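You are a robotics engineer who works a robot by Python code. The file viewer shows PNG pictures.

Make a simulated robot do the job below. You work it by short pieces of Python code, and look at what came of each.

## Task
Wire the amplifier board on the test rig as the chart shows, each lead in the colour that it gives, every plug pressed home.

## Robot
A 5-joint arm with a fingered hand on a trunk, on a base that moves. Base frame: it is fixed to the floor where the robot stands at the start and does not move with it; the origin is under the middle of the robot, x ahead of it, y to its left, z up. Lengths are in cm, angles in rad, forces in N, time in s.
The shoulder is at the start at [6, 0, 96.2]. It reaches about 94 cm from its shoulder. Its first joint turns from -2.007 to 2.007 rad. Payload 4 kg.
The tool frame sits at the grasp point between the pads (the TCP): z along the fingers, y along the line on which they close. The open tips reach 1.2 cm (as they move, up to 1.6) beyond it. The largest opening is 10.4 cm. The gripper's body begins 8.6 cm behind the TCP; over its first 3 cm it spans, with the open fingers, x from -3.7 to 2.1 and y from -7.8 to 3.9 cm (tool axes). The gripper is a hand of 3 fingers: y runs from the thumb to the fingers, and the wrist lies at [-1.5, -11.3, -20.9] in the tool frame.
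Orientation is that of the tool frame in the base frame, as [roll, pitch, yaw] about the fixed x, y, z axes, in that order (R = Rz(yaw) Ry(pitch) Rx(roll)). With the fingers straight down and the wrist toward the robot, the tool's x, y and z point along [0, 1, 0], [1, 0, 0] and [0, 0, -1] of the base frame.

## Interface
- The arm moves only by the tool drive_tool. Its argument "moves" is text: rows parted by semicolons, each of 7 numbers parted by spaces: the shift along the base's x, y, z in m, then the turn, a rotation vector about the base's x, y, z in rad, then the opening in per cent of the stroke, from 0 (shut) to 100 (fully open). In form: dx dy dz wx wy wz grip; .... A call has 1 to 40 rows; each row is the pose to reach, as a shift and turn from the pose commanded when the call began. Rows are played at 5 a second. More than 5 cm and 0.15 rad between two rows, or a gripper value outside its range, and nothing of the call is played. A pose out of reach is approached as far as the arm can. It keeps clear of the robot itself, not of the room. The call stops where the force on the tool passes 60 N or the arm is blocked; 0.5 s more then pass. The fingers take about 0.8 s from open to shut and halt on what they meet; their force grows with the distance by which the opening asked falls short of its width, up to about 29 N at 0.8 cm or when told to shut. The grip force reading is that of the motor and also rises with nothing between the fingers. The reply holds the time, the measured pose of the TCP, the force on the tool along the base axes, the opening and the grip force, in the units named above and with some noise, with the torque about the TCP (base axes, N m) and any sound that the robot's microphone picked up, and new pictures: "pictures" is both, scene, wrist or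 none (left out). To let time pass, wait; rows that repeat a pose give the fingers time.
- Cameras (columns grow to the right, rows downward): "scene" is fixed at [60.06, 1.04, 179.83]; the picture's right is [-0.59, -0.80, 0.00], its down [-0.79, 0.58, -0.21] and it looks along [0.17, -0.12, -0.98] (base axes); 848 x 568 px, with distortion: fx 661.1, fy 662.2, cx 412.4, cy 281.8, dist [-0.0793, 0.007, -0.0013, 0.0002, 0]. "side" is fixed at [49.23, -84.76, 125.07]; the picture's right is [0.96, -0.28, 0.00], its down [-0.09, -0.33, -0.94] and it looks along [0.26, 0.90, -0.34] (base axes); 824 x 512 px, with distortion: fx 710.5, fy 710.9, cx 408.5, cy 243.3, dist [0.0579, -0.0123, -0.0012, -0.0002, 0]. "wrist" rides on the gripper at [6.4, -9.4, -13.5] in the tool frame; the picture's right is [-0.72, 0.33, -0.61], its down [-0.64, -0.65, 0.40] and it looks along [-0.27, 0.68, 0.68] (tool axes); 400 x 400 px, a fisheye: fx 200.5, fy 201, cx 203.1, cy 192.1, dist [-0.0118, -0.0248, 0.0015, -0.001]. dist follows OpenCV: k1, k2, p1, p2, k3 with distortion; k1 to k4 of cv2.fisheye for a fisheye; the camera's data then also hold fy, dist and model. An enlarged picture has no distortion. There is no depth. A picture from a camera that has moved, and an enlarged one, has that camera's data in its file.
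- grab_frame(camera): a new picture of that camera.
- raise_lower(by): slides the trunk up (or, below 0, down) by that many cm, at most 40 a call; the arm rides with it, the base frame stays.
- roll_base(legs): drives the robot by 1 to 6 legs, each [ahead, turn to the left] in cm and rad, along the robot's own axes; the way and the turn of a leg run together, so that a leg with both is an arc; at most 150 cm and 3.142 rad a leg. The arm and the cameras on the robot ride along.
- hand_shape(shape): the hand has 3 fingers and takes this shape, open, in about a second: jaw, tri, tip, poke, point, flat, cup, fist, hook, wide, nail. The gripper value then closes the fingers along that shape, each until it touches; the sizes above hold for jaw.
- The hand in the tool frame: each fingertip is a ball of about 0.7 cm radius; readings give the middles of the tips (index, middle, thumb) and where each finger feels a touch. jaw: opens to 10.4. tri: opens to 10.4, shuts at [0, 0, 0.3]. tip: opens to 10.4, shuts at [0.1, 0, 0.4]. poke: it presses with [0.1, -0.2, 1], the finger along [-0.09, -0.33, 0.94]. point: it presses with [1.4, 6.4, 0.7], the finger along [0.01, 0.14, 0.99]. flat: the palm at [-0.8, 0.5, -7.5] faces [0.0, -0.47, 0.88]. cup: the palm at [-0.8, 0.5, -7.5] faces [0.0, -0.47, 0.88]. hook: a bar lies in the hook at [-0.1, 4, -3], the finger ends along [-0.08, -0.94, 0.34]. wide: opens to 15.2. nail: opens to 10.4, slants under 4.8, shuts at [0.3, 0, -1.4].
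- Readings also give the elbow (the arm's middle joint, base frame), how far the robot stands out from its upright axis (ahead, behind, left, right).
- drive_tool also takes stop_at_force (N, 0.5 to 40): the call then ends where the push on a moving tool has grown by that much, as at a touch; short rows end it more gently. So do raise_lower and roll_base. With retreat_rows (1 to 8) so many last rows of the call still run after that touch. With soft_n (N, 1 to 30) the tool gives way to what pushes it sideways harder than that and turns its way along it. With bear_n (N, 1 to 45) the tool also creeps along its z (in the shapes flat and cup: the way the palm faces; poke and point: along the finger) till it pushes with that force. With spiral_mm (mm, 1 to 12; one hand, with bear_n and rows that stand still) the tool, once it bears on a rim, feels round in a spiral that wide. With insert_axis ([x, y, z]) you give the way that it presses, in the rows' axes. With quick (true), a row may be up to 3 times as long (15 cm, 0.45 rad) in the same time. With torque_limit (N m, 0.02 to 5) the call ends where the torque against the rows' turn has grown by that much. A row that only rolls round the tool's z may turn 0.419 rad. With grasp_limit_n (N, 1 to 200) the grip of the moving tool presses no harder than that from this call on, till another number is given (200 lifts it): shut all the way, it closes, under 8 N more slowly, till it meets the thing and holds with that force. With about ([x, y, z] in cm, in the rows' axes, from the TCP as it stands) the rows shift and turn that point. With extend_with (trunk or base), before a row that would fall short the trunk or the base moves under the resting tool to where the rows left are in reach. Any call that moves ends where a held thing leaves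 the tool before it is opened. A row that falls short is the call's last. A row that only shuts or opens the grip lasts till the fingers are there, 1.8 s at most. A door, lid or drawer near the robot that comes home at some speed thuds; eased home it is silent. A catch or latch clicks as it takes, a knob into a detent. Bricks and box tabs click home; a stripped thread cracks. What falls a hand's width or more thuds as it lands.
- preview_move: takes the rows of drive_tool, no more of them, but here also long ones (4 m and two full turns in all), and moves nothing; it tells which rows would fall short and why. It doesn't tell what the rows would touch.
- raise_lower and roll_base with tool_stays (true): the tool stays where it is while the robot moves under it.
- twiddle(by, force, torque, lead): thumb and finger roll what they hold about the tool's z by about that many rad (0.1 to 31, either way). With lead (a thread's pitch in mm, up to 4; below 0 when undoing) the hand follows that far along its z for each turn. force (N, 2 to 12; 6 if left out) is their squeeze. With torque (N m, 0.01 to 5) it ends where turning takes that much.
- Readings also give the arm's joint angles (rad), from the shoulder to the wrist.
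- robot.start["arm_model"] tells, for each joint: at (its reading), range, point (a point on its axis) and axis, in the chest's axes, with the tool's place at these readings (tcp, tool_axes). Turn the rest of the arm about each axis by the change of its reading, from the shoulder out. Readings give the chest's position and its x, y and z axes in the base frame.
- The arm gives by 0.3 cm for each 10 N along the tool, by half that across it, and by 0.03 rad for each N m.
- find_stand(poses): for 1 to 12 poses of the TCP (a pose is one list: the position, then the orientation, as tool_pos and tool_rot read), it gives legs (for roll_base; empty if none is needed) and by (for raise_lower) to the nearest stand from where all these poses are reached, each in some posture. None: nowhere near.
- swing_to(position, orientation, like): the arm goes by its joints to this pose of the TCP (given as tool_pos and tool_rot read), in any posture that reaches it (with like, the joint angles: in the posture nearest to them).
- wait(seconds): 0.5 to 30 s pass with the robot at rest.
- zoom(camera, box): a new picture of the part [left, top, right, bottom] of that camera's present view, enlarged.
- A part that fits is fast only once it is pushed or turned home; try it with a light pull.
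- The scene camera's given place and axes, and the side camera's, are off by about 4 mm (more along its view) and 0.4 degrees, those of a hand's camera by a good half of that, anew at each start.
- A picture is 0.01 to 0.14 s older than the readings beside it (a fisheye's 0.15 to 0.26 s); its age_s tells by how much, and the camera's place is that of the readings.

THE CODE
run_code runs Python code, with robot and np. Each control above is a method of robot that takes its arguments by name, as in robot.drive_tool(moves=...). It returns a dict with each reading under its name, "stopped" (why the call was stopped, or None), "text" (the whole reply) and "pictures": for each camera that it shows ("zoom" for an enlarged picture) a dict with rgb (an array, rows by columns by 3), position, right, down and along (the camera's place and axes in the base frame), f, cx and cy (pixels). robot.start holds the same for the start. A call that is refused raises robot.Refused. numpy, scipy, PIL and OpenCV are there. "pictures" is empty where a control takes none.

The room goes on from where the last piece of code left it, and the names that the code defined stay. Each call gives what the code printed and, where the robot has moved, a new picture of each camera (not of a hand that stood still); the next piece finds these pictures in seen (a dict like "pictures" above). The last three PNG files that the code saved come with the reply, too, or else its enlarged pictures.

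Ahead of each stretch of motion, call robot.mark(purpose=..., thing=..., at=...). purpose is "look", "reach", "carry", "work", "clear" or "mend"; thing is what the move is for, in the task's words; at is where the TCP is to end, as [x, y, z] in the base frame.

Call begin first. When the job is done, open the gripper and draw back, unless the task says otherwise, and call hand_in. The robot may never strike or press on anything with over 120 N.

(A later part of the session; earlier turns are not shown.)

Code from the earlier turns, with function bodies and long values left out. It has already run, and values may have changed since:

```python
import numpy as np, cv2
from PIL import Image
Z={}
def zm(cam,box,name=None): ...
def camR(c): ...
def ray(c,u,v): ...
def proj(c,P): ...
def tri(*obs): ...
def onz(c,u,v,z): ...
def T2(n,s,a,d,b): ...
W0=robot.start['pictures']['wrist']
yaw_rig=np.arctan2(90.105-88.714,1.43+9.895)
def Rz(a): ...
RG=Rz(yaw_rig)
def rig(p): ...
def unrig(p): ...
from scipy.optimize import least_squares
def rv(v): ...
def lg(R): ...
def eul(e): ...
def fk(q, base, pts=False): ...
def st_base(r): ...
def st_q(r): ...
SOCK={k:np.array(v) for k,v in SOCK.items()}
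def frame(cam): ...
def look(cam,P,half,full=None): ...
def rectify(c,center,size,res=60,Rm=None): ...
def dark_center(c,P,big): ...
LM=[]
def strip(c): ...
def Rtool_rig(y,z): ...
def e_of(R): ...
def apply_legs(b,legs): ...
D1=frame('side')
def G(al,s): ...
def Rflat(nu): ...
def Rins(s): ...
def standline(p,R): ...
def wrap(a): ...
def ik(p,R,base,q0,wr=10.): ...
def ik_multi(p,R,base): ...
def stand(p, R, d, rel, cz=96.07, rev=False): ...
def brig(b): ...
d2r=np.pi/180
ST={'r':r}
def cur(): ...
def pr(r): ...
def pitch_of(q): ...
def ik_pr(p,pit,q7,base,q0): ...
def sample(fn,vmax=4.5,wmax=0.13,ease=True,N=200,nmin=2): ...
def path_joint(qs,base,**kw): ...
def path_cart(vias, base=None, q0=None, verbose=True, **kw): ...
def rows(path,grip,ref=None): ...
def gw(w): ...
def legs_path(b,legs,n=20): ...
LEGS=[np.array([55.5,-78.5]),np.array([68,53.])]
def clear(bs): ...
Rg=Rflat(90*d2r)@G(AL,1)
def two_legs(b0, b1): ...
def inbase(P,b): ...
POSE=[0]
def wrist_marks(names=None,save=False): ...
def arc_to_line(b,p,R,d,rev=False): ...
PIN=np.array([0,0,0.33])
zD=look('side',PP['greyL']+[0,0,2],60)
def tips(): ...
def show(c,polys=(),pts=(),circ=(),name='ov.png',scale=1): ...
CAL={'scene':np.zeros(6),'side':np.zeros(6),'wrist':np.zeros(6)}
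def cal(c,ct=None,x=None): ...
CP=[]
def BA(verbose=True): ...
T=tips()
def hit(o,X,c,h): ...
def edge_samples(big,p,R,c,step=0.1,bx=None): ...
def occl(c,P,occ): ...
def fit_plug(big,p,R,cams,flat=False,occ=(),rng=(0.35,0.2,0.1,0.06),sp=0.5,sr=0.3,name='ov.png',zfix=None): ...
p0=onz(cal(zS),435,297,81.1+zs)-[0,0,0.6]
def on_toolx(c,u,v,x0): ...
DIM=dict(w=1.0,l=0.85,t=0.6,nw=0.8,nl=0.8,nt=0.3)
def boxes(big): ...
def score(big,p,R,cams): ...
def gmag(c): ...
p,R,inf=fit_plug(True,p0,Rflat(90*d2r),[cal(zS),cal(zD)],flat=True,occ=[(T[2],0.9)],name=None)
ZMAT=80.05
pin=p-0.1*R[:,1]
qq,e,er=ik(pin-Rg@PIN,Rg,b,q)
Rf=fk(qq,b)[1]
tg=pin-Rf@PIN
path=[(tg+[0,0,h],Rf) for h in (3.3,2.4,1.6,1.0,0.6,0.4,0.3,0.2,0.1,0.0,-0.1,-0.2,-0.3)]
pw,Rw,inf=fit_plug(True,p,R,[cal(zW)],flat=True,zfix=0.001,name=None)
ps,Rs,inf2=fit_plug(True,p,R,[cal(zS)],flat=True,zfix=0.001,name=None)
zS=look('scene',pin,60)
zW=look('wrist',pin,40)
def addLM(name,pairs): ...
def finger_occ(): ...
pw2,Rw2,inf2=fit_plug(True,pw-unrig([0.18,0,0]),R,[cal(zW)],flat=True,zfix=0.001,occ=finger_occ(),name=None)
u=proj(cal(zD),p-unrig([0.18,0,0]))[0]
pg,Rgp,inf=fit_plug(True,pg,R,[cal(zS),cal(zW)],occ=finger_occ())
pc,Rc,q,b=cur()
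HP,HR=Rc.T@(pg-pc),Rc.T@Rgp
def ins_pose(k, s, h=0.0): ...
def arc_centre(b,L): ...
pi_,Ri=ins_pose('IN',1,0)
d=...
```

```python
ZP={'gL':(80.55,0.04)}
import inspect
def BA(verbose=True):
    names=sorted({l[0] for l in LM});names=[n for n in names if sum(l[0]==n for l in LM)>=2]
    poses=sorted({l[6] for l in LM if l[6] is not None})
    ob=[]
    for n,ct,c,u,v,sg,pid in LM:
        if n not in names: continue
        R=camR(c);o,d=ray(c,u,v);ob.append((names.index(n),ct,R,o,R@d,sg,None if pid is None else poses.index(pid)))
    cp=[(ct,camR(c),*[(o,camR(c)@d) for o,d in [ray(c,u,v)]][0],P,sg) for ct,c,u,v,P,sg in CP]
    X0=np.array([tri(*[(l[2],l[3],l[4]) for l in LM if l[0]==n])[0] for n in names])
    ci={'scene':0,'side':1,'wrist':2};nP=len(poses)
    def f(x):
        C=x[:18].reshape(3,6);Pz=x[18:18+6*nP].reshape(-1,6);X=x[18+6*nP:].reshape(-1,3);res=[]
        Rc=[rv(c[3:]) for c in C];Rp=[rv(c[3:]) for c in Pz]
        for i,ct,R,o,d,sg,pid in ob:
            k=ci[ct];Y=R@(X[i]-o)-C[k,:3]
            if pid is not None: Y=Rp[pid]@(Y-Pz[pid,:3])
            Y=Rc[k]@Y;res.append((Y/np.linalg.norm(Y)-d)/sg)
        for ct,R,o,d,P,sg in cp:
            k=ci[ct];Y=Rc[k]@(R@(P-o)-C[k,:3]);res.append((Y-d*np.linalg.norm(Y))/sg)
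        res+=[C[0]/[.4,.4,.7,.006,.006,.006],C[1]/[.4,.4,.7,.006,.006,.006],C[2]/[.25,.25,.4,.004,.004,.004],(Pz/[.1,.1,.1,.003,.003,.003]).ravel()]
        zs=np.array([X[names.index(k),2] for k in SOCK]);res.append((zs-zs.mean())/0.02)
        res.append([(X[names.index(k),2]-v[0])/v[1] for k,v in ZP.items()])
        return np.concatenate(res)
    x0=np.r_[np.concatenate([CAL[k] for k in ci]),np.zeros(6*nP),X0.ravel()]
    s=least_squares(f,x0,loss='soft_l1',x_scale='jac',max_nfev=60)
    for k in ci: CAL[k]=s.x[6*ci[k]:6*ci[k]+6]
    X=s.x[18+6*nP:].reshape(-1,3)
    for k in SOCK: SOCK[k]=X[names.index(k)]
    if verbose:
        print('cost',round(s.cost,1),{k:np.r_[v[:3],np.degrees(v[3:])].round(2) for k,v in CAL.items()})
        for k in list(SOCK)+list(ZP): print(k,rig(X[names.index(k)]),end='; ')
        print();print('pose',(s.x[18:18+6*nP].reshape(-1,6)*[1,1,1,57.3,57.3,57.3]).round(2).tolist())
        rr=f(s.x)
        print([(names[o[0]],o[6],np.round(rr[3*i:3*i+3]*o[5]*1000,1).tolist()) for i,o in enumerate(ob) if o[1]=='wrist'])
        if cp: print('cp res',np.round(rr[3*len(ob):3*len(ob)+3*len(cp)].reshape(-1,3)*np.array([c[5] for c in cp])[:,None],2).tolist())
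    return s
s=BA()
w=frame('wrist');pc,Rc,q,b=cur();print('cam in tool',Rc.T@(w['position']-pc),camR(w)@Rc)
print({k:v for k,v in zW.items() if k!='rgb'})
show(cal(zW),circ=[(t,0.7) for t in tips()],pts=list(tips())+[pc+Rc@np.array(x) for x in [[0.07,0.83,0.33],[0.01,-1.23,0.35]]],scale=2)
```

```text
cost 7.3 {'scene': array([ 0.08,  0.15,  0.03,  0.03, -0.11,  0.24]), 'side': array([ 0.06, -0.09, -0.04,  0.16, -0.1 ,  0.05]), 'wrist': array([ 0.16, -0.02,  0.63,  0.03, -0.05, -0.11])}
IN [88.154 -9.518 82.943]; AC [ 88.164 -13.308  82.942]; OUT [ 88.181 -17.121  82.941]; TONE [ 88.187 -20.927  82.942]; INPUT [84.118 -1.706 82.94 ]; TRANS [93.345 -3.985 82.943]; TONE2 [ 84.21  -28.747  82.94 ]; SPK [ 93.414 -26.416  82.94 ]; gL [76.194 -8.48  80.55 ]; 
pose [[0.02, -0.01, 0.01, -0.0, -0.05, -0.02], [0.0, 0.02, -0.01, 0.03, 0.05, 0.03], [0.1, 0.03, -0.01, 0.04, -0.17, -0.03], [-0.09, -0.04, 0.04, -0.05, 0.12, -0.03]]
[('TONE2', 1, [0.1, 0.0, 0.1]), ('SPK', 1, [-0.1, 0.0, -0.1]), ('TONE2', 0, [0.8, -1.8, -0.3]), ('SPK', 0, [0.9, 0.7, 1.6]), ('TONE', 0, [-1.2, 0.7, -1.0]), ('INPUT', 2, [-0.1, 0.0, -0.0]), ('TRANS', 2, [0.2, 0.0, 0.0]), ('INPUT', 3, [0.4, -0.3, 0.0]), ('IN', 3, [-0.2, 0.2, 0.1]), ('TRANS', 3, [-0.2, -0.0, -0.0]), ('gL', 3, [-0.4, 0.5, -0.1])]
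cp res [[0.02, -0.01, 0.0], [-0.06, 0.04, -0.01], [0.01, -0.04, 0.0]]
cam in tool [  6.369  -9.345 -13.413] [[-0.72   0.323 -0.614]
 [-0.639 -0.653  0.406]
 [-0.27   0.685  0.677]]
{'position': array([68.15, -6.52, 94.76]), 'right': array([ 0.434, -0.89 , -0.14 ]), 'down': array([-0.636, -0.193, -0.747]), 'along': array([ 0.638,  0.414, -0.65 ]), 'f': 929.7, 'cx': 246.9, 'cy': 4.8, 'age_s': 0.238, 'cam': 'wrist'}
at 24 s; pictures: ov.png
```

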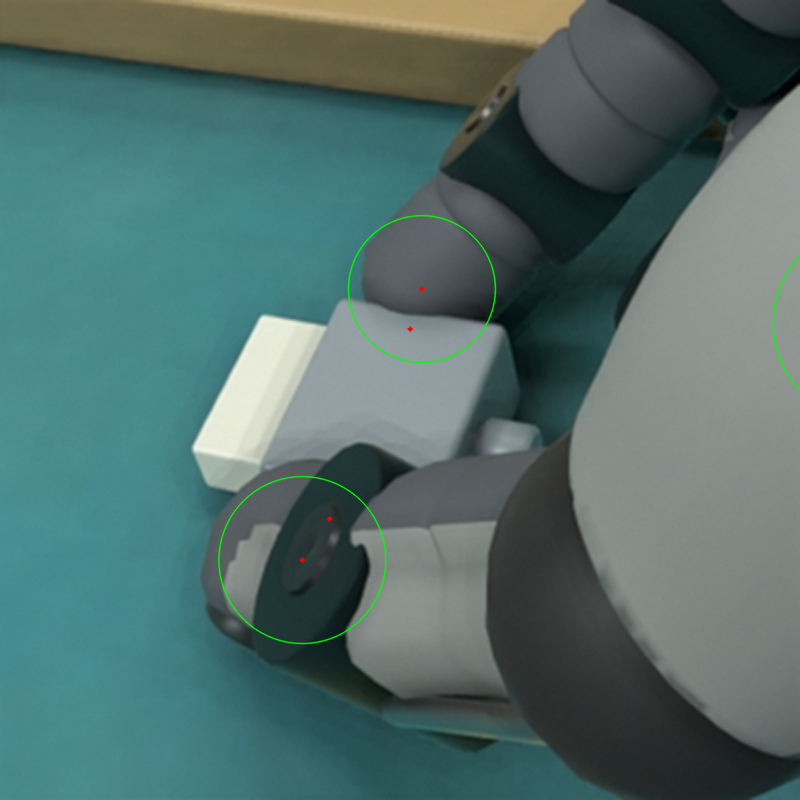

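```python
pg=unrig([76.194,-8.48,80.55]);Rgp=Rflat(90.4*d2r)
pc,Rc,q,b=cur();HP,HR=Rc.T@(pg-pc),Rc.T@Rgp;print(HP)
def plan_legs(b,q,p,R,drng,anchor=None,rel=(-95,98),rev=False,nlegs=2,wa=1.0,minmain=24,minright=19,minleg=36.5,init=None,verbose=True,relpref=None,extra=None):
    W,az,_=standline(p,R)
    if rev: az=wrap(az+np.pi)
    u=np.array([np.cos(az),np.sin(az)]);nrm=np.array([-u[1],u[0]])
    loc=Rz(-b[2])@(fk(q,b)[0]-np.r_[b[:2],0])
    def ev(x):
        L=x.reshape(-1,2)*[50,1];P=legs_path(b,L,8);e=P[-1];sh=e[:2]+6*np.array([np.cos(e[2]),np.sin(e[2])])
        T=P[:,:2]+np.c_[np.cos(P[:,2])*loc[0]-np.sin(P[:,2])*loc[1],np.sin(P[:,2])*loc[0]+np.cos(P[:,2])*loc[1]]
        return L,P,e,(W[:2]-sh)@nrm,(W[:2]-sh)@u,np.degrees(wrap(az-e[2])),T
    def f(x):
        L,P,e,lat,d,rl,T=ev(x);Pr=P[1:,:2]@RG[:2,:2];pos=lambda v:np.maximum(v,0)
        res=[lat*20,pos(drng[0]-d)*10,pos(d-drng[1])*10,pos(rel[0]-rl)*5,pos(rl-rel[1])*5]
        res+=list(pos(minmain-(61.9-Pr[:,0]))*5)+list(pos(minright-(Pr[:,1]+71.5))*5)
        for g in LEGS: res+=list(pos(minleg-np.linalg.norm(Pr-g,axis=1))*5)
        res+=list(np.sqrt(L[:,0]**2+(30*L[:,1])**2+1)**0.5)
        if len(L)>1: res+=list(0.05*np.diff(L[:,0]))+list(2*np.diff(L[:,1]))
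        if anchor is not None: res+=list(wa*np.linalg.norm(T-anchor[:2],axis=1)/np.sqrt(len(T)))
        if relpref is not None: res.append((rl-relpref)*0.3)
        if extra is not None: res+=list(extra(L,P,T))
        return np.array(res,float)
    best=None;rs=np.random.RandomState(0)
    inits=[np.tile(np.array(arc_to_line(b,p,R,np.mean(drng),rev)[0])/nlegs/[50,1],nlegs)]+[rs.randn(2*nlegs)*0.6 for _ in range(4)]
    if init is not None: inits=[(np.array(init)/[50,1]).ravel()]
    for x0 in inits:
        s=least_squares(f,x0,max_nfev=80)
        if best is None or s.cost<best.cost: best=s
    L,P,e,lat,d,rl,T=ev(best.x)
    if verbose:
        print('legs',L.round(3).tolist(),'cost',round(best.cost,1),'end',brig(np.r_[e,b[3]]),'lat',round(lat,2),'d',round(d,1),'rel',round(rl),clear(P))
        print('  tcp',(T@RG[:2,:2])[::max(1,len(T)//8)].round(0).tolist())
    return [[float(a),float(c)] for a,c in L],np.r_[e,b[3]]
H=unrig([79.5,-1.5,93])
path=path_cart([(pc+[0,0,1.5],pitch_of(q),q[4]),(H,pitch_of(q)+0.25,0.0)],vmax=2.5);print(len(path),ST['qend'])
pi_,Ri=ins_pose('IN',1,0)
L,e=plan_legs(b,ST['qend'],pi_,Ri,(55,66),anchor=unrig([76,-4,0]))
robot.mark(purpose='carry',thing='grey lead, plug for socket IN',at=[float(v) for v in pi_])
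r=pr(robot.drive_tool(moves=rows(path,0)))
w=frame('wrist');zW=look('wrist',cur()[0],40,w);zS=look('scene',cur()[0],60)
```

```text
[-0.193  0.026  0.661]
13 [-1.657  0.616  1.7    0.058  0.   ]
legs [[-35.706, -0.456], [-73.665, -1.108]] cost 92.0 end [  31.8   50.6 -135.1  108.2] lat 0.01 d 65.0 rel 94 {'main': 27.7, 'right': 23.8, 'legR': 37.4, 'legL': 36.2}
  tcp [[79.0, -2.0], [79.0, -0.0], [78.0, 1.0], [77.0, 3.0], [77.0, 4.0], [77.0, 5.0], [77.0, 5.0], [78.0, 5.0], [78.0, 6.0]]
t 27.1 stopped None | tcp rig [79.776 -1.547 93.03 ] F [ 0.5 -0.2  0.2] tq [-0.02, 0.01, -0.01] w 1.47 gf 8.8 | base [ 34.3 -47.7 -45.4 108.2] q [-1.655  0.614  1.702  0.052  0.002]
    fingertips: [[0.11, 1.31, 0.38], [-0.76, -0.27, -5.87], [0.1, -1.71, 0.31]]
    touch: [[0.1, 0.87, 0.44], -, [0.08, -1.05, 0.36]]
    joints allow a turn about the tool's z of: [0.0, 0.0]
at 27 s; pictures: scene, wrist, side, 123_zoom.png, 125_zoom.png
```

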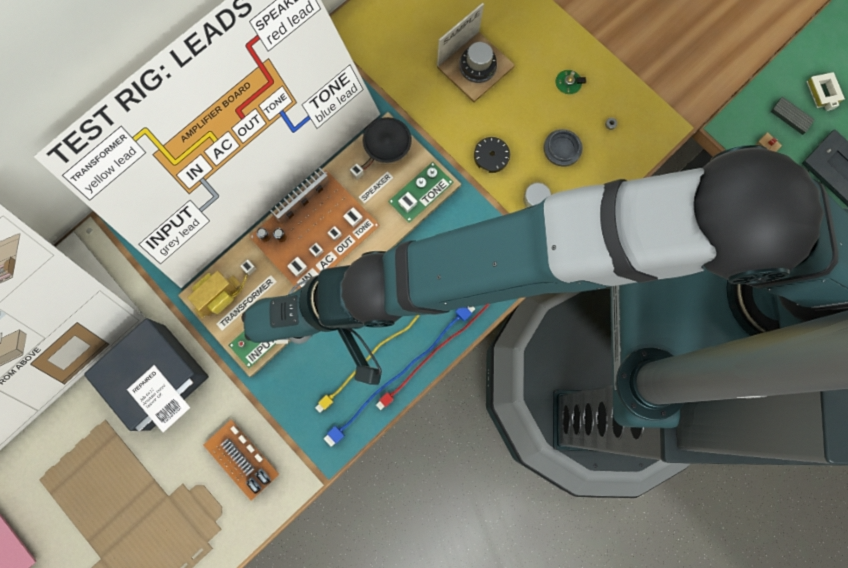

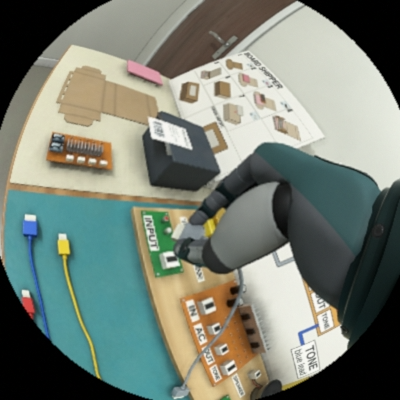

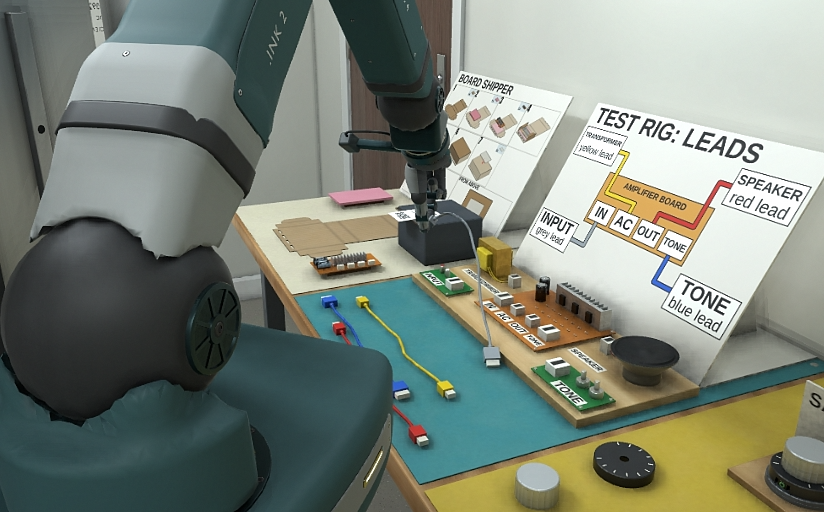

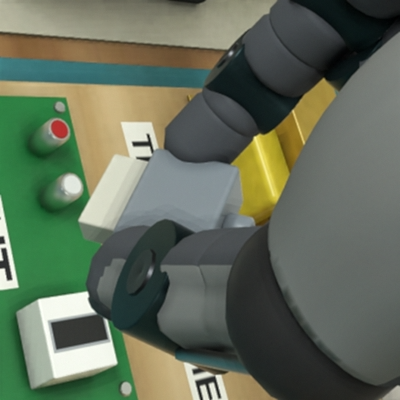

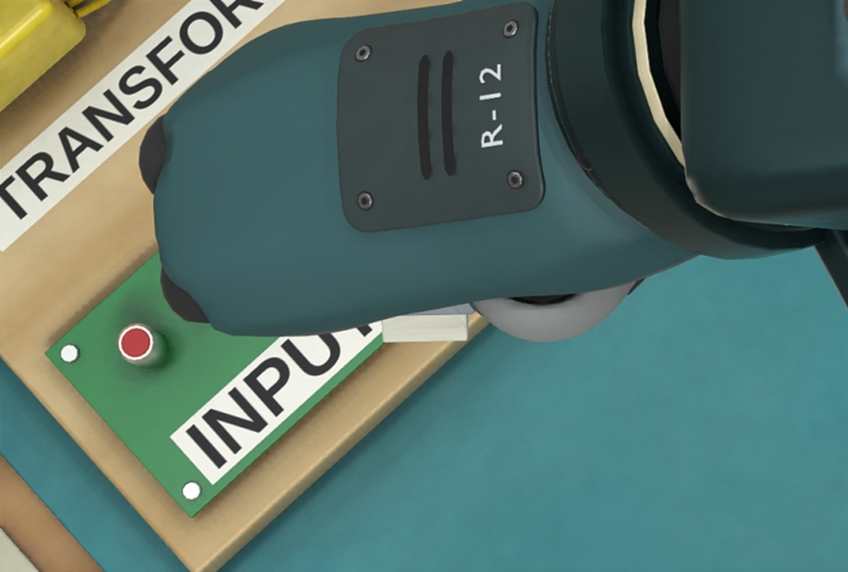

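```python
pc,Rc,q,b=cur()
zD=look('side',pc,58);zD2=look('side',unrig([79,-12,86]),130)
pf,Rf,inf=fit_plug(True,pc+Rc@HP,Rc@HR,[cal(zW),cal(zD),cal(zS)],occ=finger_occ(),sp=0.3,sr=0.2,rng=(0.3,0.2,0.12,0.08,0.06))
print('hp',Rc.T@(pf-pc),HP,'rot in plug axes',np.degrees(lg(HR.T@Rc.T@Rf)),inf)
Image.fromarray(zD['rgb']).save('a.png');Image.fromarray(zD2['rgb']).save('b.png')
```

```text
hp [-0.193 -0.123  0.496] [-0.193  0.026  0.661] rot in plug axes [ 4.515 -0.105 -1.512] {'n': 180, 'inl': 0.88}
at 28 s; pictures: ov.png, a.png, b.png
```

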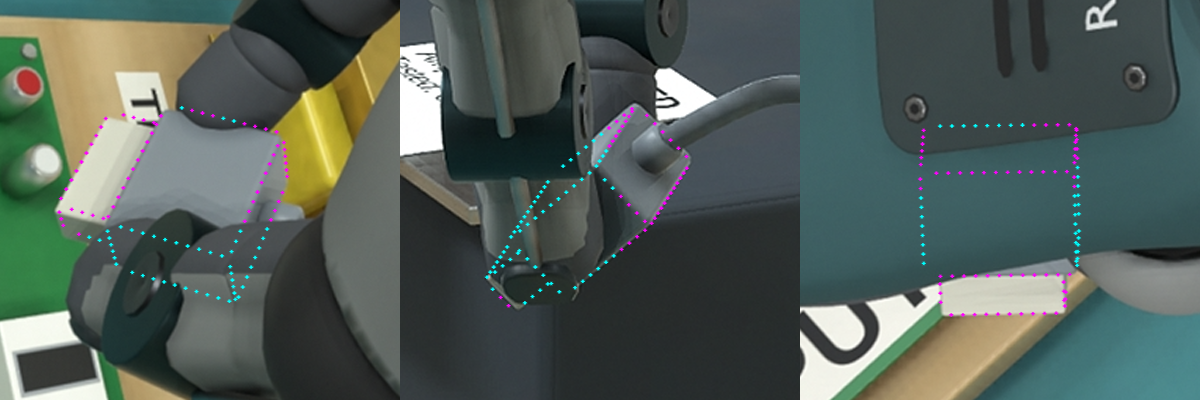

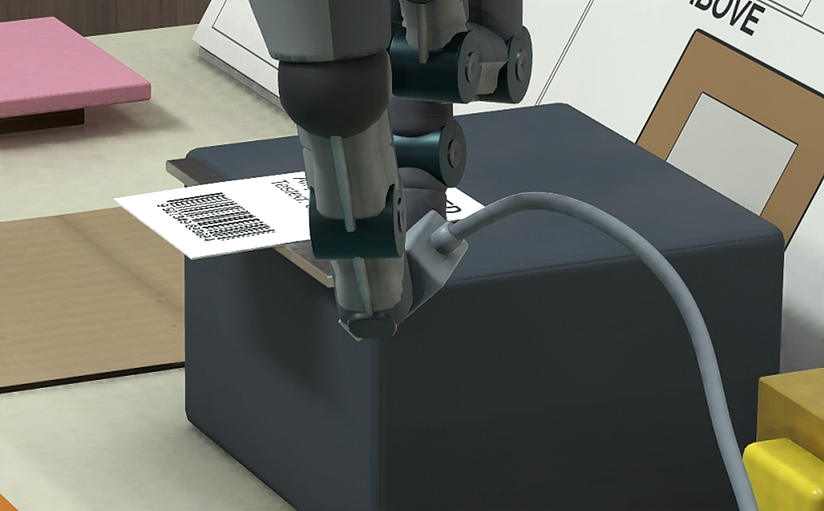

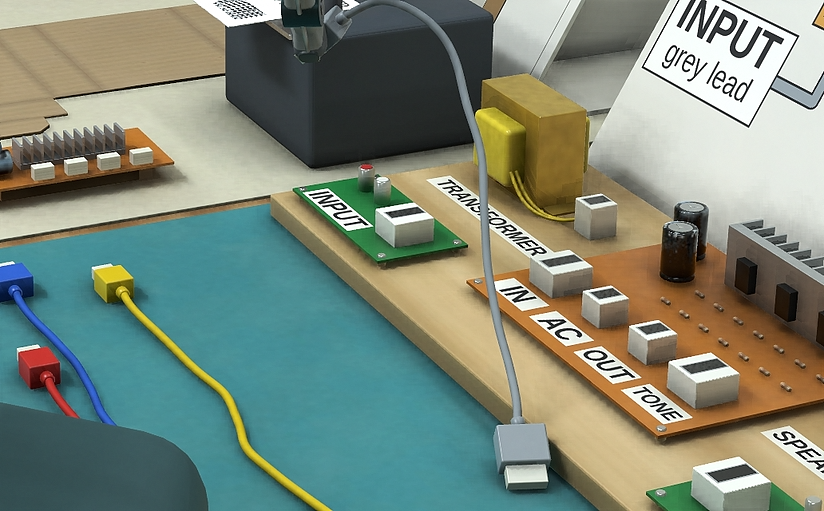

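```python
HP,HR=Rc.T@(pf-pc),Rc.T@Rf
print(rig(onz(cal(zD2),523,443,80.9)))
pi_,Ri=ins_pose('IN',1,0)
Eg=unrig([69,2,0])
for nl in (2,3):
    L,e=plan_legs(b,q,pi_,Ri,(55,66),anchor=unrig([72,-1,0]),wa=0.7,nlegs=nl,rel=(-95,98),extra=lambda L,P,T:[1.0*np.linalg.norm(T[int(len(T)*0.7)]-Eg[:2])])
    print(ik_multi(pi_,Ri,e)[:2])
```

```text
[ 80.06  -20.479  80.9  ]
legs [[-25.615, -0.343], [-88.737, -1.211]] cost 204.2 end [  33.8   55.5 -134.4  108.2] lat 0.1 d 66.4 rel 90 {'main': 27.6, 'right': 23.8, 'legR': 37.4, 'legL': 34.3}
  tcp [[80.0, -2.0], [79.0, -1.0], [79.0, -0.0], [78.0, 1.0], [78.0, 1.0], [78.0, 4.0], [78.0, 7.0], [79.0, 9.0], [81.0, 11.0]]
(array([-1.575,  1.292,  0.787,  0.099, -1.053]), np.float64(3.718758604575135e-05))
legs [[-60.586, -0.683], [-38.162, -0.868], [-19.06, 0.277]] cost 132.0 end [  32.7   56.3 -118.4  108.2] lat 0.05 d 66.2 rel 74 {'main': 27.6, 'right': 23.8, 'legR': 37.4, 'legL': 35.5}
  tcp [[80.0, -2.0], [76.0, 3.0], [74.0, 9.0], [74.0, 11.0], [73.0, 4.0], [70.0, -2.0], [75.0, 3.0], [83.0, 15.0], [90.0, 26.0]]
(array([-1.295,  1.28 ,  0.811,  0.086, -1.054]), np.float64(1.7120692889743525e-05))
at 28 s; pictures: none, as the robot has not moved
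```

```python
D1=dict(D1,cam='side')
c=cal(D1);row=D1['rgb'].astype(float).mean(2)
for v in (400,480):
    print(v,[(u,int(row[v,u])) for u in range(266,300,2)])
for u,v in [(271,400),(290,400),(275,480),(294,480)]:
    o,d=ray(c,u,v);o=rig(o);d=rig(d);print((u,v),[np.round((o+d*(y-o[1])/d[1]),1).tolist() for y in (50,56)])
c=cal(zS);print(rig(onz(cal(D1),231,209,80)),rig(onz(cal(D1),233,217,78)))
W0c=cal(dict(W0,cam='wrist'));print(rig(onz(cal(Z['w0_c'],'wrist'),50,247,0)),rig(onz(cal(Z['w0_c'],'wrist'),50,235,0)))
z=zm('side',[230,200,330,300])
```

```text
400 [(266, 105), (268, 111), (270, 70), (272, 70), (274, 32), (276, 33), (278, 31), (280, 33), (282, 34), (284, 31), (286, 31), (288, 26), (290, 100), (292, 105), (294, 102), (296, 105), (298, 110)]
480 [(266, 110), (268, 111), (270, 109), (272, 111), (274, 110), (276, 69), (278, 53), (280, 31), (282, 33), (284, 30), (286, 31), (288, 31), (290, 32), (292, 30), (294, 58), (296, 102), (298, 98)]
(271, 400) [[65.0, 50.0, 36.4], [66.1, 56.0, 32.6]]
(290, 400) [[69.3, 50.0, 35.3], [70.6, 56.0, 31.5]]
(275, 480) [[64.6, 50.0, 14.8], [65.7, 56.0, 10.1]]
(294, 480) [[69.1, 50.0, 13.4], [70.4, 56.0, 8.6]]
[60.933 57.185 80.   ] [61.288 57.781 78.   ]
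[ 54.743 -78.826   0.   ] [ 58.21 -79.28   0.  ]
at 28 s; pictures: 131_zoom.png
```

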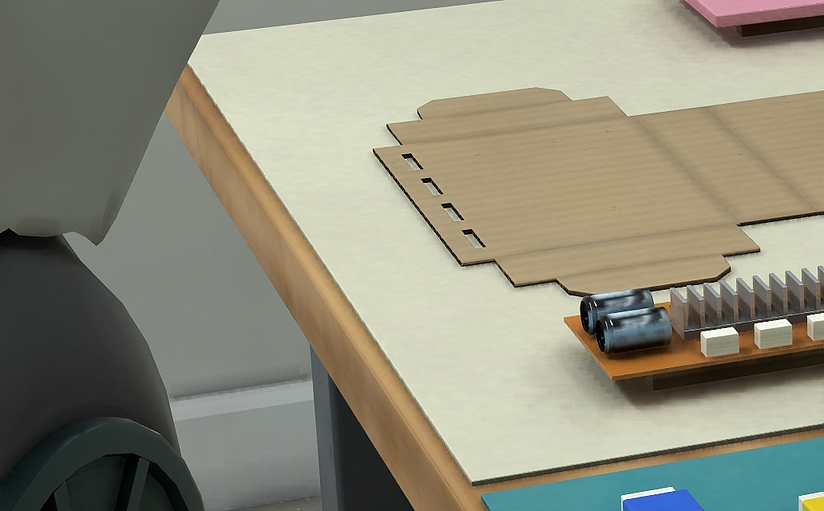

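```python
LEGS[1]=np.array([67.3,51.]);LEGS[0]=np.array([56.5,-80.])
def via_cost(pts):
    def g(L,P,T):
        out=[]
        for fr,pt,wt in pts: out+=list(wt*(T[int(round((len(T)-1)*fr))]-unrig([*pt,0])[:2]))
        return out
    return g
for nl,init in ((2,None),(3,[[-15,0],[-45,-0.8],[-55,-0.85]])):
    L,e=plan_legs(b,q,pi_,Ri,(55,67.3),anchor=unrig([71,2,0]),wa=1.0,nlegs=nl,rel=(-95,98),minleg=35,init=init,extra=via_cost([(0.4,(68,1),1),(1,(71,3),1)]))
    print(ik_multi(pi_,Ri,e)[:2])
    print(robot.preview_move(moves=rows([fk(np.r_[-98*d2r,q[1:]],b)],0))['text'][:100])
```

```text
legs [[-23.34, -0.191], [-95.054, -1.501]] cost 141.0 end [  33.6   55.6 -142.4  108.2] lat 0.05 d 67.5 rel 98 {'main': 27.6, 'right': 23.8, 'legR': 39.2, 'legL': 34.0}
  tcp [[80.0, -2.0], [78.0, 1.0], [76.0, 3.0], [74.0, 5.0], [73.0, 7.0], [73.0, 7.0], [74.0, 6.0], [74.0, 6.0], [74.0, 5.0]]
(array([-1.714,  1.352,  0.667,  0.159, -1.054]), np.float64(1.8714683023528738e-05))
every row is in reach
fingertips at the last pose, as now bent (base frame): [[76.6, 11.3, 92.9], [7
legs [[-2.806, 0.137], [-45.539, -0.741], [-71.436, -1.087]] cost 121.8 end [  33.6   55.6 -142.3  108.2] lat 0.05 d 67.5 rel 98 {'main': 27.6, 'right': 23.8, 'legR': 39.2, 'legL': 34.0}
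  tcp [[80.0, -2.0], [76.0, 1.0], [73.0, 4.0], [71.0, 6.0], [72.0, 5.0], [73.0, 5.0], [73.0, 5.0], [73.0, 5.0], [74.0, 5.0]]
(array([-1.712,  1.351,  0.669,  0.158, -1.054]), np.float64(1.7500469268700923e-05))
every row is in reach
fingertips at the last pose, as now bent (base frame): [[76.6, 11.3, 92.9], [7
at 28 s; pictures: scene, wrist, side
```

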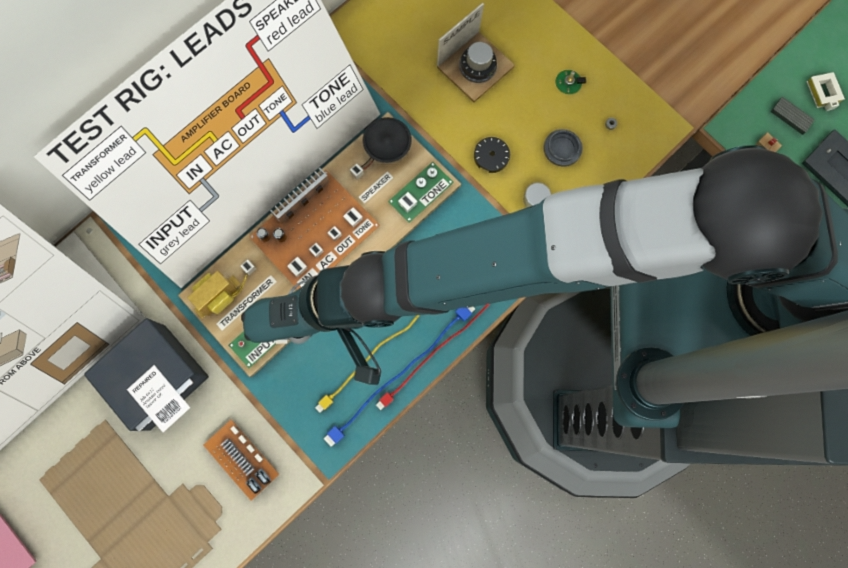

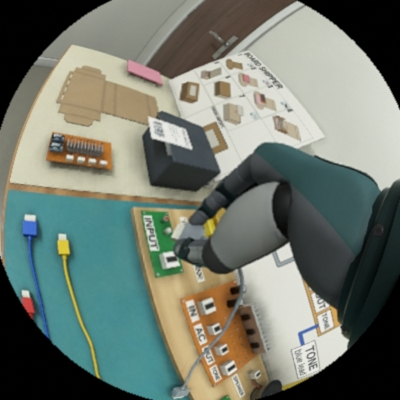

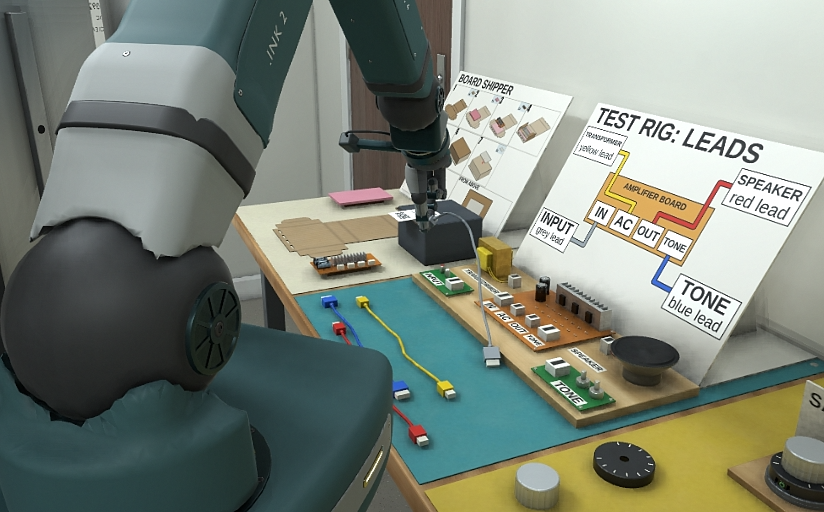

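```python
Ri2=Rz(1.5*d2r)@Ri
L,e=plan_legs(b,q,pi_,Ri2,(55,66.5),anchor=unrig([71,2,0]),wa=1.0,nlegs=3,rel=(-95,98),minleg=35,init=L,extra=via_cost([(0.4,(68,1),1),(1,(71,3),1)]))
L[2]=[L[2][0]*0.72,L[2][1]*0.72];print(L,brig(np.r_[apply_legs(b,L),0]))
r=pr(robot.roll_base(legs=L))
```

```text
legs [[-3.138, 0.135], [-44.745, -0.746], [-69.044, -1.054]] cost 104.7 end [  32.7   53.5 -140.8  108.2] lat 0.02 d 66.6 rel 98 {'main': 27.6, 'right': 23.8, 'legR': 39.2, 'legL': 34.7}
  tcp [[80.0, -2.0], [76.0, 2.0], [73.0, 4.0], [71.0, 6.0], [72.0, 5.0], [73.0, 4.0], [73.0, 4.0], [74.0, 4.0], [74.0, 4.0]]
[[-3.1375181707427098, 0.13464715338150246], [-44.74474572903952, -0.746139698622252], [-49.71178889544902, -0.758911907845963]] [  19.7   39.3 -123.9    0. ]
t 34.0 stopped None | tcp rig [73.313  6.612 93.2  ] F [0.2 0.1 0.9] tq [0.01, -0.01, 0.01] w 1.25 gf 9.1 | base [  18.2   40.5 -122.4  108.2] q [-1.655  0.614  1.702  0.052  0.002]
    fingertips: [[0.06, 1.36, 0.43], [-0.76, -0.27, -5.87], [0.08, -1.56, 0.35]]
    touch: [[-0.03, 1.04, 0.41], -, [0.07, -1.01, 0.32]]
at 34 s; pictures: scene, wrist, side
```

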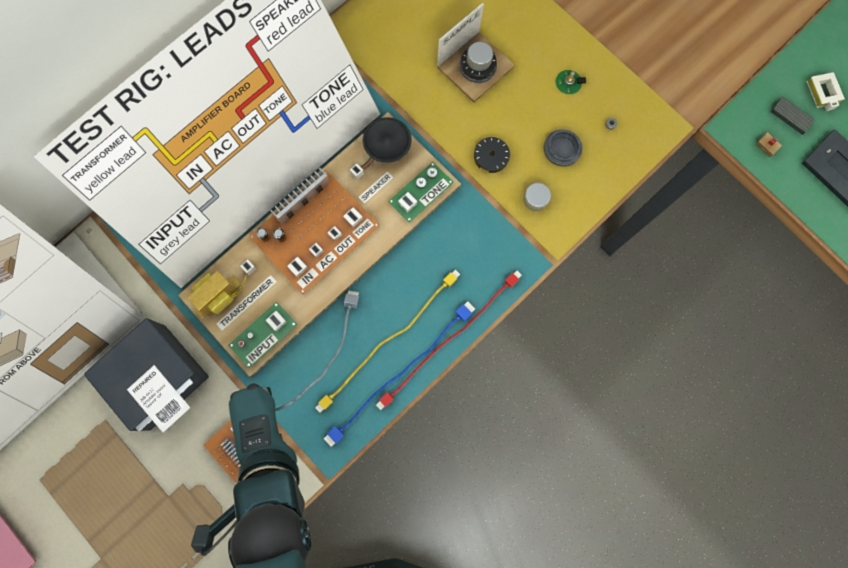

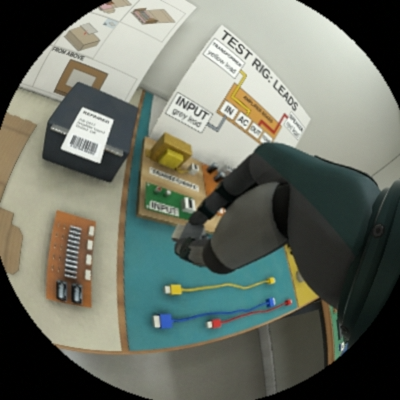

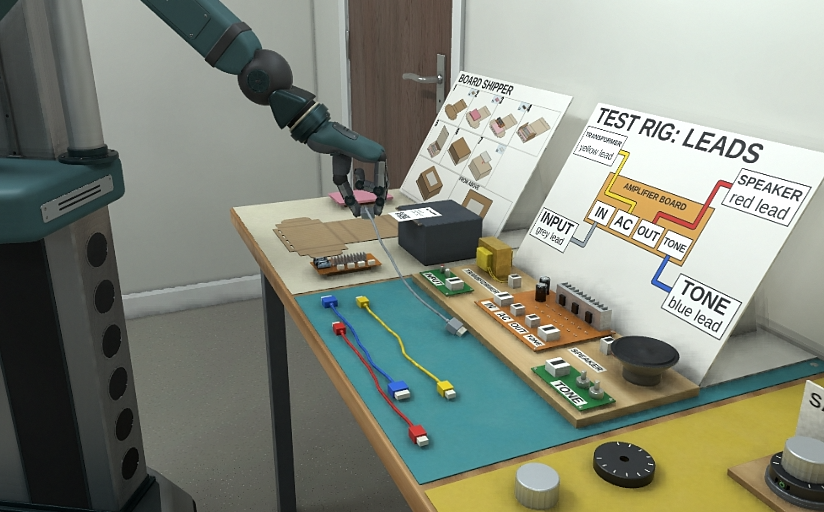

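```python
def inhand(big,cams=('wrist','side','scene'),sp=0.3,sr=0.2,name='ov.png',rng=(0.3,0.2,0.12,0.08,0.06),upd=True):
    global HP,HR,CZ
    pc,Rc,q,b=cur();CZ={c:look(c,pc+Rc@HP,{'wrist':38,'side':58,'scene':60}[c]) for c in cams}
    pf,Rf,inf=fit_plug(big,pc+Rc@HP,Rc@HR,[cal(z) for z in CZ.values()],occ=finger_occ(),sp=sp,sr=sr,rng=rng,name=name)
    hp,hr=Rc.T@(pf-pc),Rc.T@Rf
    print('hp',hp,'was',HP,'rot (plug axes)',np.degrees(lg(HR.T@hr)).round(1),inf,'alpha',round(np.degrees(np.arctan2(-hr[2,2],hr[2,1])),1),'plug at',rig(pf))
    if upd: HP,HR=hp,hr
    return pf,Rf
pf,Rf=inhand(True,('wrist','side'))
a=look('side',unrig([78,-10,83]),90);Image.fromarray(a['rgb']).save('a.png')
a=look('scene',unrig([78,-10,82]),70);Image.fromarray(a['rgb']).save('b.png')
```

```text
hp [-0.376  0.023  0.643] was [-0.193 -0.123  0.496] rot (plug axes) [-0.5  3.2  2.4] {'n': 181, 'inl': 0.96} alpha 45.0 plug at [73.23   6.232 92.564]
at 34 s; pictures: ov.png, a.png, b.png
```

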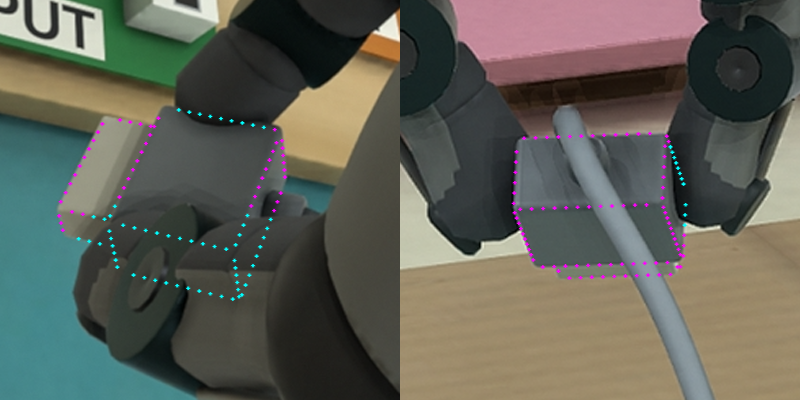

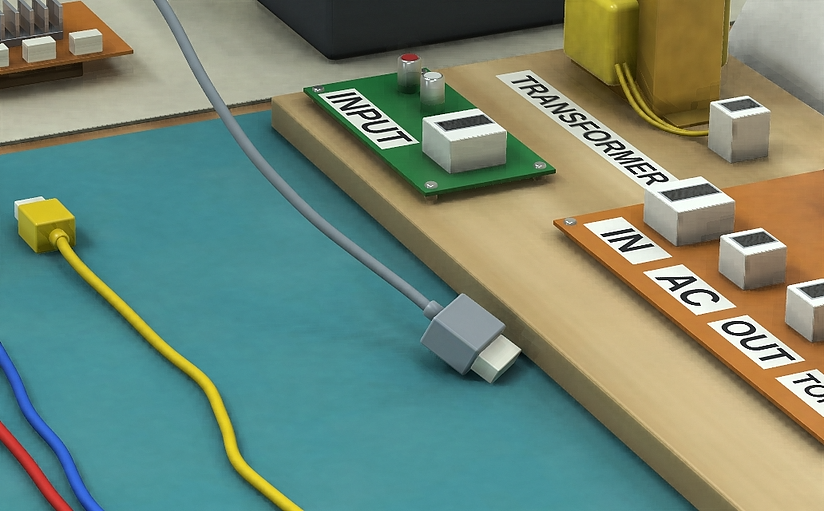

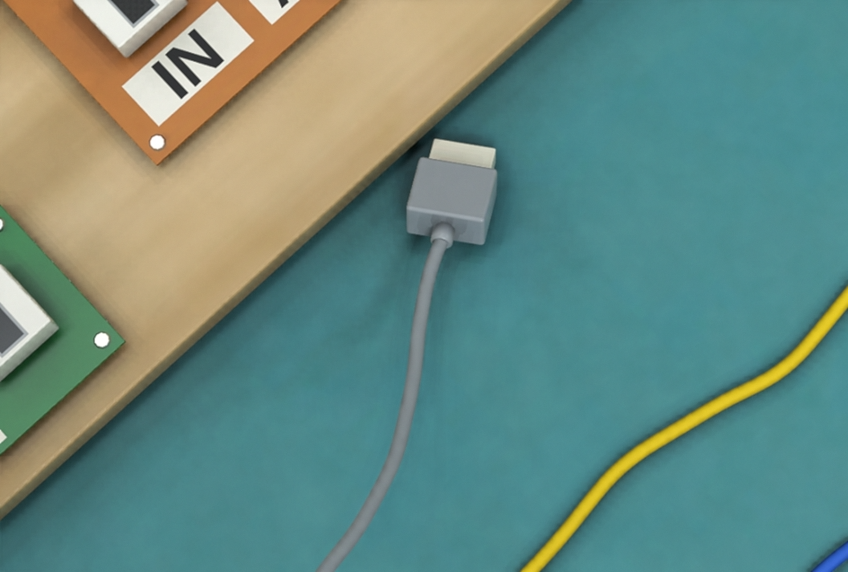

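```python
pc,Rc,q,b=cur();pi_,Ri=ins_pose('IN',1,0)
print('az',np.degrees(standline(pi_,Ri)[1]-yaw_rig))
for off in (0,1.5,3):
    for d in (64,66.5):
        L=arc_to_line(b,pi_,Rz(off*d2r)@Ri,d);e=np.r_[apply_legs(b,L),b[3]];o=ik_multi(pi_,Ri,e)
        print(off,d,np.round(L,3),brig(e),clear(e)['legL'],o[0],np.degrees(rig(o[2])).round(1),rig(fk(q,e)[0]))
```

```text
az -39.59551549898746
0 64 [[23.914  4.088]] [ 28.6  39.5 111.8 108.2] 40.4 [ 1.955  0.946  2.026 -1.118 -1.95 ] [-53.7   1.9  59.2] [-31.199  14.603  93.147]
0 66.5 [[-13.736  -1.286]] [ 30.2  45.  163.9 108.2] 37.6 [-1.955  0.773  1.634  0.493 -3.002] [-6.7 65.8 55.8] [ 13.134 -17.441  93.147]
1.5 64 [[7.188 3.204]] [ 22.1  38.2  61.1 108.2] 47.0 [ 1.733  1.197  0.991 -0.036 -0.996] [ 0.6 -0.4  1. ] [-35.134  68.614  93.147]
1.5 66.5 [[-6.023 -2.687]] [ 22.3  39.1  83.6 108.2] 46.5 [ 1.955  1.227  1.06  -0.211 -1.894] [-38.5  21.   36.8] [-42.145  45.267  93.147]
3 64 [[-1.437  2.185]] [ 17.6  41.5   2.8 108.2] 50.6 [ 0.688  1.197  0.99  -0.035 -0.982] [ 1.1 -0.8  2. ] [ 13.508 106.159  93.147]
3 66.5 [[-7.837  1.291]] [ 17.6  47.8 -48.5 108.2] 49.8 [-0.206  1.304  0.773  0.076 -0.982] [ 1.1 -0.8  2. ] [65.458 91.464 93.147]
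at 34 s; pictures: none, as the robot has not moved
```

```python
L,e=plan_legs(b,q,pi_,Ri,(55,67),nlegs=1,rel=(-95,98),minleg=35)
qi=ik_multi(pi_,Ri,e)[0];print(qi)
path=path_cart([(unrig([66,5,89.5]),pitch_of(q)+0.1,-0.2),(unrig([62.5,2.5,88]),pitch_of(q)+0.1,-0.4),(unrig([70,-1,88]),pitch_of(qi)+0.1,-0.8),(unrig([80,-5,89]),pitch_of(qi),qi[4])],vmax=2.5);print(len(path),ST['qend'])
r=pr(robot.drive_tool(moves=rows(path,0)))
pf,Rf=inhand(True)
a=look('scene',unrig([78,-10,82]),80);Image.fromarray(a['rgb']).save('b.png')
```

```text
legs [[-14.723, -0.266]] cost 65.2 end [  27.7   51.7 -137.7  108.2] lat -0.0 d 68.1 rel 98 {'main': 34.2, 'right': 112.0, 'legR': 126.5, 'legL': 39.7}
  tcp [[73.0, 7.0], [73.0, 6.0], [73.0, 6.0], [73.0, 6.0], [73.0, 6.0], [73.0, 5.0], [72.0, 5.0], [72.0, 5.0], [72.0, 5.0]]
[-1.712  1.399  0.583  0.17  -1.011]
16 [-1.609  0.937  1.357 -0.142 -1.011]
t 37.8 stopped None | tcp rig [80.091 -4.971 88.76 ] F [ 0.4  0.7 -1.2] tq [-0.01, -0.02, 0.02] w 1.51 gf 9.5 | base [  18.2   40.5 -122.5  108.2] q [-1.609  0.941  1.354 -0.145 -1.009]
    fingertips: [[0.11, 1.33, 0.47], [-0.76, -0.27, -5.87], [0.33, -1.62, 0.25]]
    touch: [[0.07, 0.87, 0.38], -, [0.22, -1.13, 0.39]]
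    joints allow a turn about the tool's z of: [0.0, 0.0]
hp [-0.202 -0.166  0.554] was [-0.376  0.023  0.643] rot (plug axes) [ 1.8  2.  -4.1] {'n': 273, 'inl': 0.94} alpha 46.6 plug at [80.049 -5.527 88.507]
at 38 s; pictures: scene, wrist, side, ov.png, b.png
```

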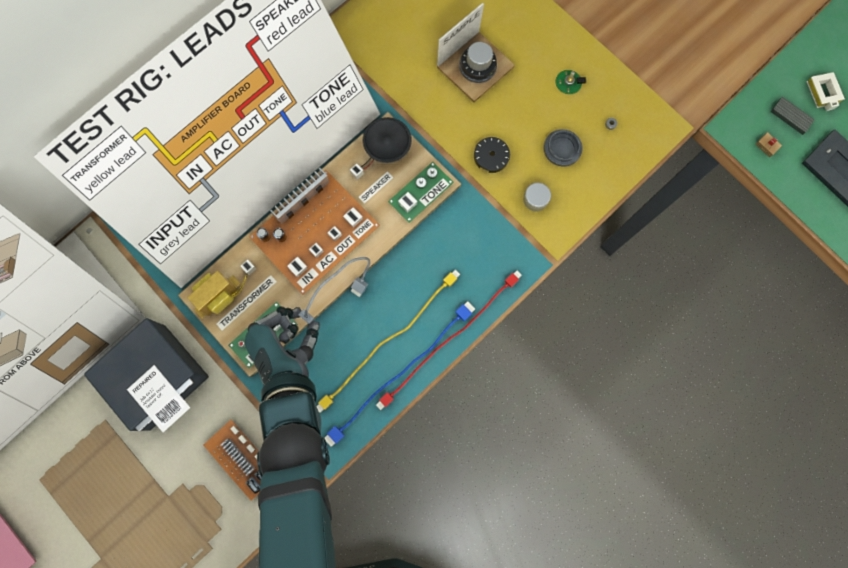

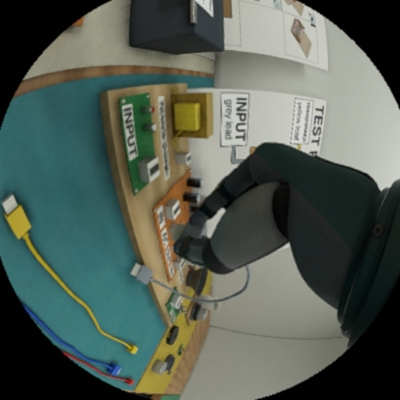

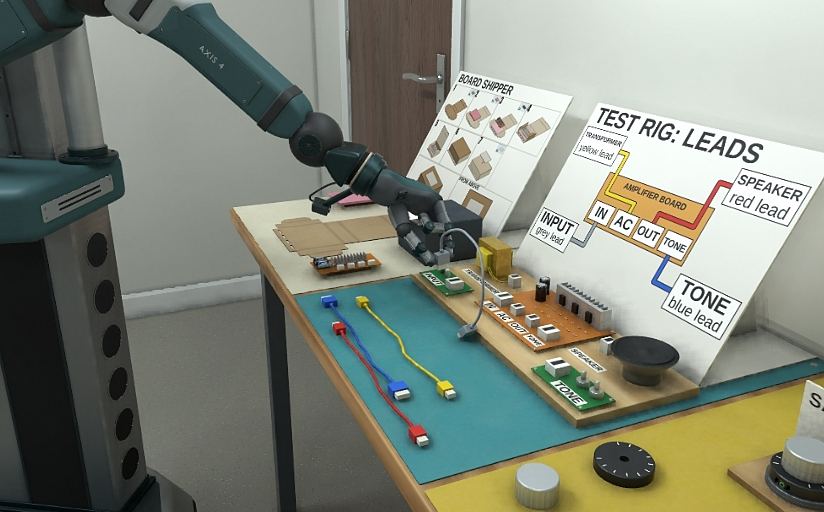

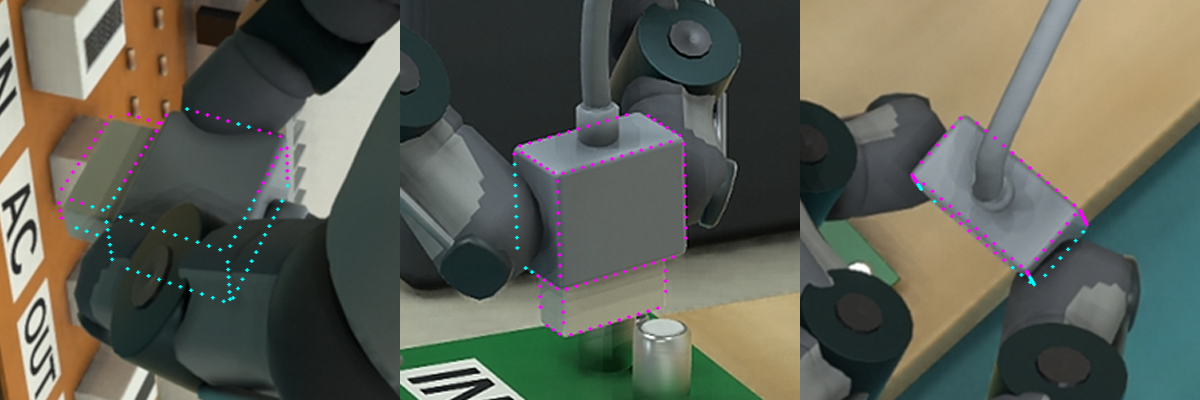

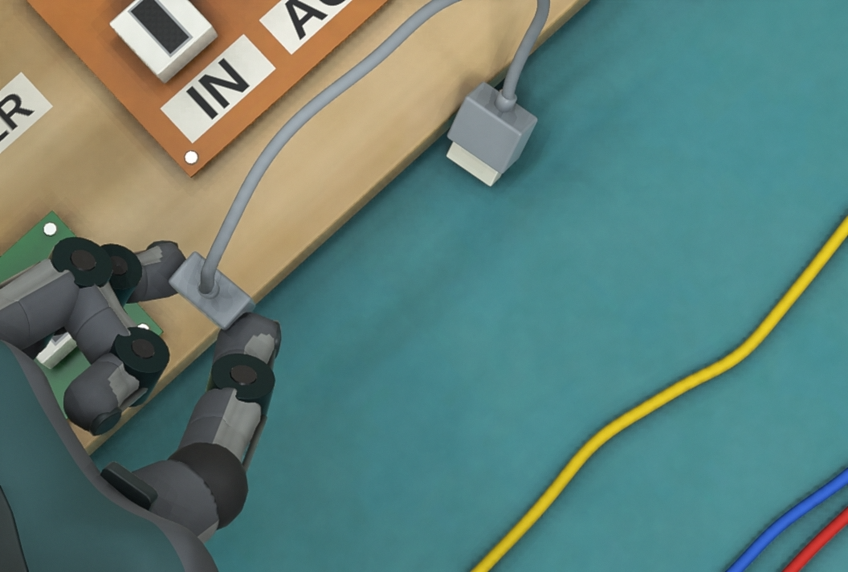

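```python
pc,Rc,q,b=cur();pi_,Ri=ins_pose('IN',1,0)
print('az',np.degrees(standline(pi_,Ri)[1]-yaw_rig),'plug now',np.degrees(rig(lg(Rf@Rins(1).T))))
L,e=plan_legs(b,q,pi_,Ri,(55,67.5),nlegs=1,rel=(-95,99),minleg=35,anchor=unrig([84,-7,0]),wa=0.3);print(ik_multi(pi_,Ri,e))
L2,e=plan_legs(b,q,pi_,Ri,(55,67),nlegs=2,rel=(-95,98),minleg=35,anchor=unrig([84,-7,0]),wa=0.3);print(ik_multi(pi_,Ri,e))
```

```text
az -40.32908064391321 plug now [ 2.278 -4.014  7.246]
legs [[-16.086, -0.297]] cost 86.5 end [  28.7   52.6 -139.5  108.2] lat -0.0 d 68.7 rel 99 {'main': 33.2, 'right': 112.0, 'legR': 126.4, 'legL': 38.6}
  tcp [[80.0, -5.0], [79.0, -6.0], [79.0, -6.0], [78.0, -7.0], [77.0, -7.0], [77.0, -8.0], [76.0, -8.0], [75.0, -9.0], [75.0, -9.0]]
(array([-1.731,  1.446,  0.475,  0.267, -1.096]), np.float64(8.671100093032798e-07), array([-0.,  0., -0.]))
legs [[-11.133, -0.304], [-5.005, 0.255]] cost 16.3 end [  28.9   52.5 -125.3  108.2] lat 0.0 d 67.1 rel 85 {'main': 33.0, 'right': 112.0, 'legR': 126.4, 'legL': 38.4}
  tcp [[80.0, -5.0], [78.0, -7.0], [76.0, -9.0], [73.0, -11.0], [71.0, -13.0], [76.0, -9.0], [80.0, -5.0], [84.0, -1.0], [88.0, 4.0]]
(array([-1.483,  1.322,  0.723,  0.143, -1.096]), np.float64(2.8138411644855397e-07), array([ 0., -0.,  0.]))
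at 38 s; pictures: none, as the robot has not moved
```

```python
L2,e=plan_legs(b,q,pi_,Ri,(55,67.4),nlegs=2,rel=(-95,98),minleg=35,anchor=unrig([80,-6,0]),wa=1.0,init=[[-8,-0.25],[-8,0]]);print(ik_multi(pi_,Ri,e))
r=pr(robot.roll_base(legs=L2))
pf,Rf=inhand(True)
pc,Rc,q,b=cur();pi_,Ri=ins_pose('IN',1,0);o=ik_multi(pi_,Ri,b);print(o[0],o[1],np.degrees(rig(o[2])))
```

```text
legs [[-15.494, -0.298], [-0.664, 0.187]] cost 23.5 end [  28.8   52.6 -128.9  108.2] lat -0.0 d 67.6 rel 89 {'main': 33.1, 'right': 112.0, 'legR': 126.4, 'legL': 38.5}
  tcp [[80.0, -5.0], [79.0, -6.0], [77.0, -8.0], [76.0, -9.0], [74.0, -10.0], [77.0, -7.0], [80.0, -5.0], [83.0, -2.0], [85.0, 0.0]]
(array([-1.545,  1.352,  0.662,  0.174, -1.096]), np.float64(1.0517049395914468e-07), array([ 0., -0.,  0.]))
t 40.2 stopped None | tcp rig [84.892  0.233 88.84 ] F [-0.1 -1.1  0.2] tq [-0.01, 0.03, 0.0] w 1.59 gf 9.3 | base [  28.8   52.7 -129.3  108.1] q [-1.609  0.942  1.354 -0.145 -1.009]
    fingertips: [[0.11, 1.33, 0.47], [-0.76, -0.27, -5.87], [0.03, -1.62, 0.36]]
    touch: [[0.08, 0.93, 0.38], -, [0.13, -1.12, 0.33]]
hp [-0.301 -0.082  0.65 ] was [-0.202 -0.166  0.554] rot (plug axes) [-1.  -3.2  2. ] {'n': 295, 'inl': 0.92} alpha 45.7 plug at [84.879 -0.444 88.592]
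[-1.55   1.343  0.683  0.148 -1.035] 0.000890281437998022 [ 0.605 -0.516  1.084]
at 40 s; pictures: scene, wrist, side, ov.png
```

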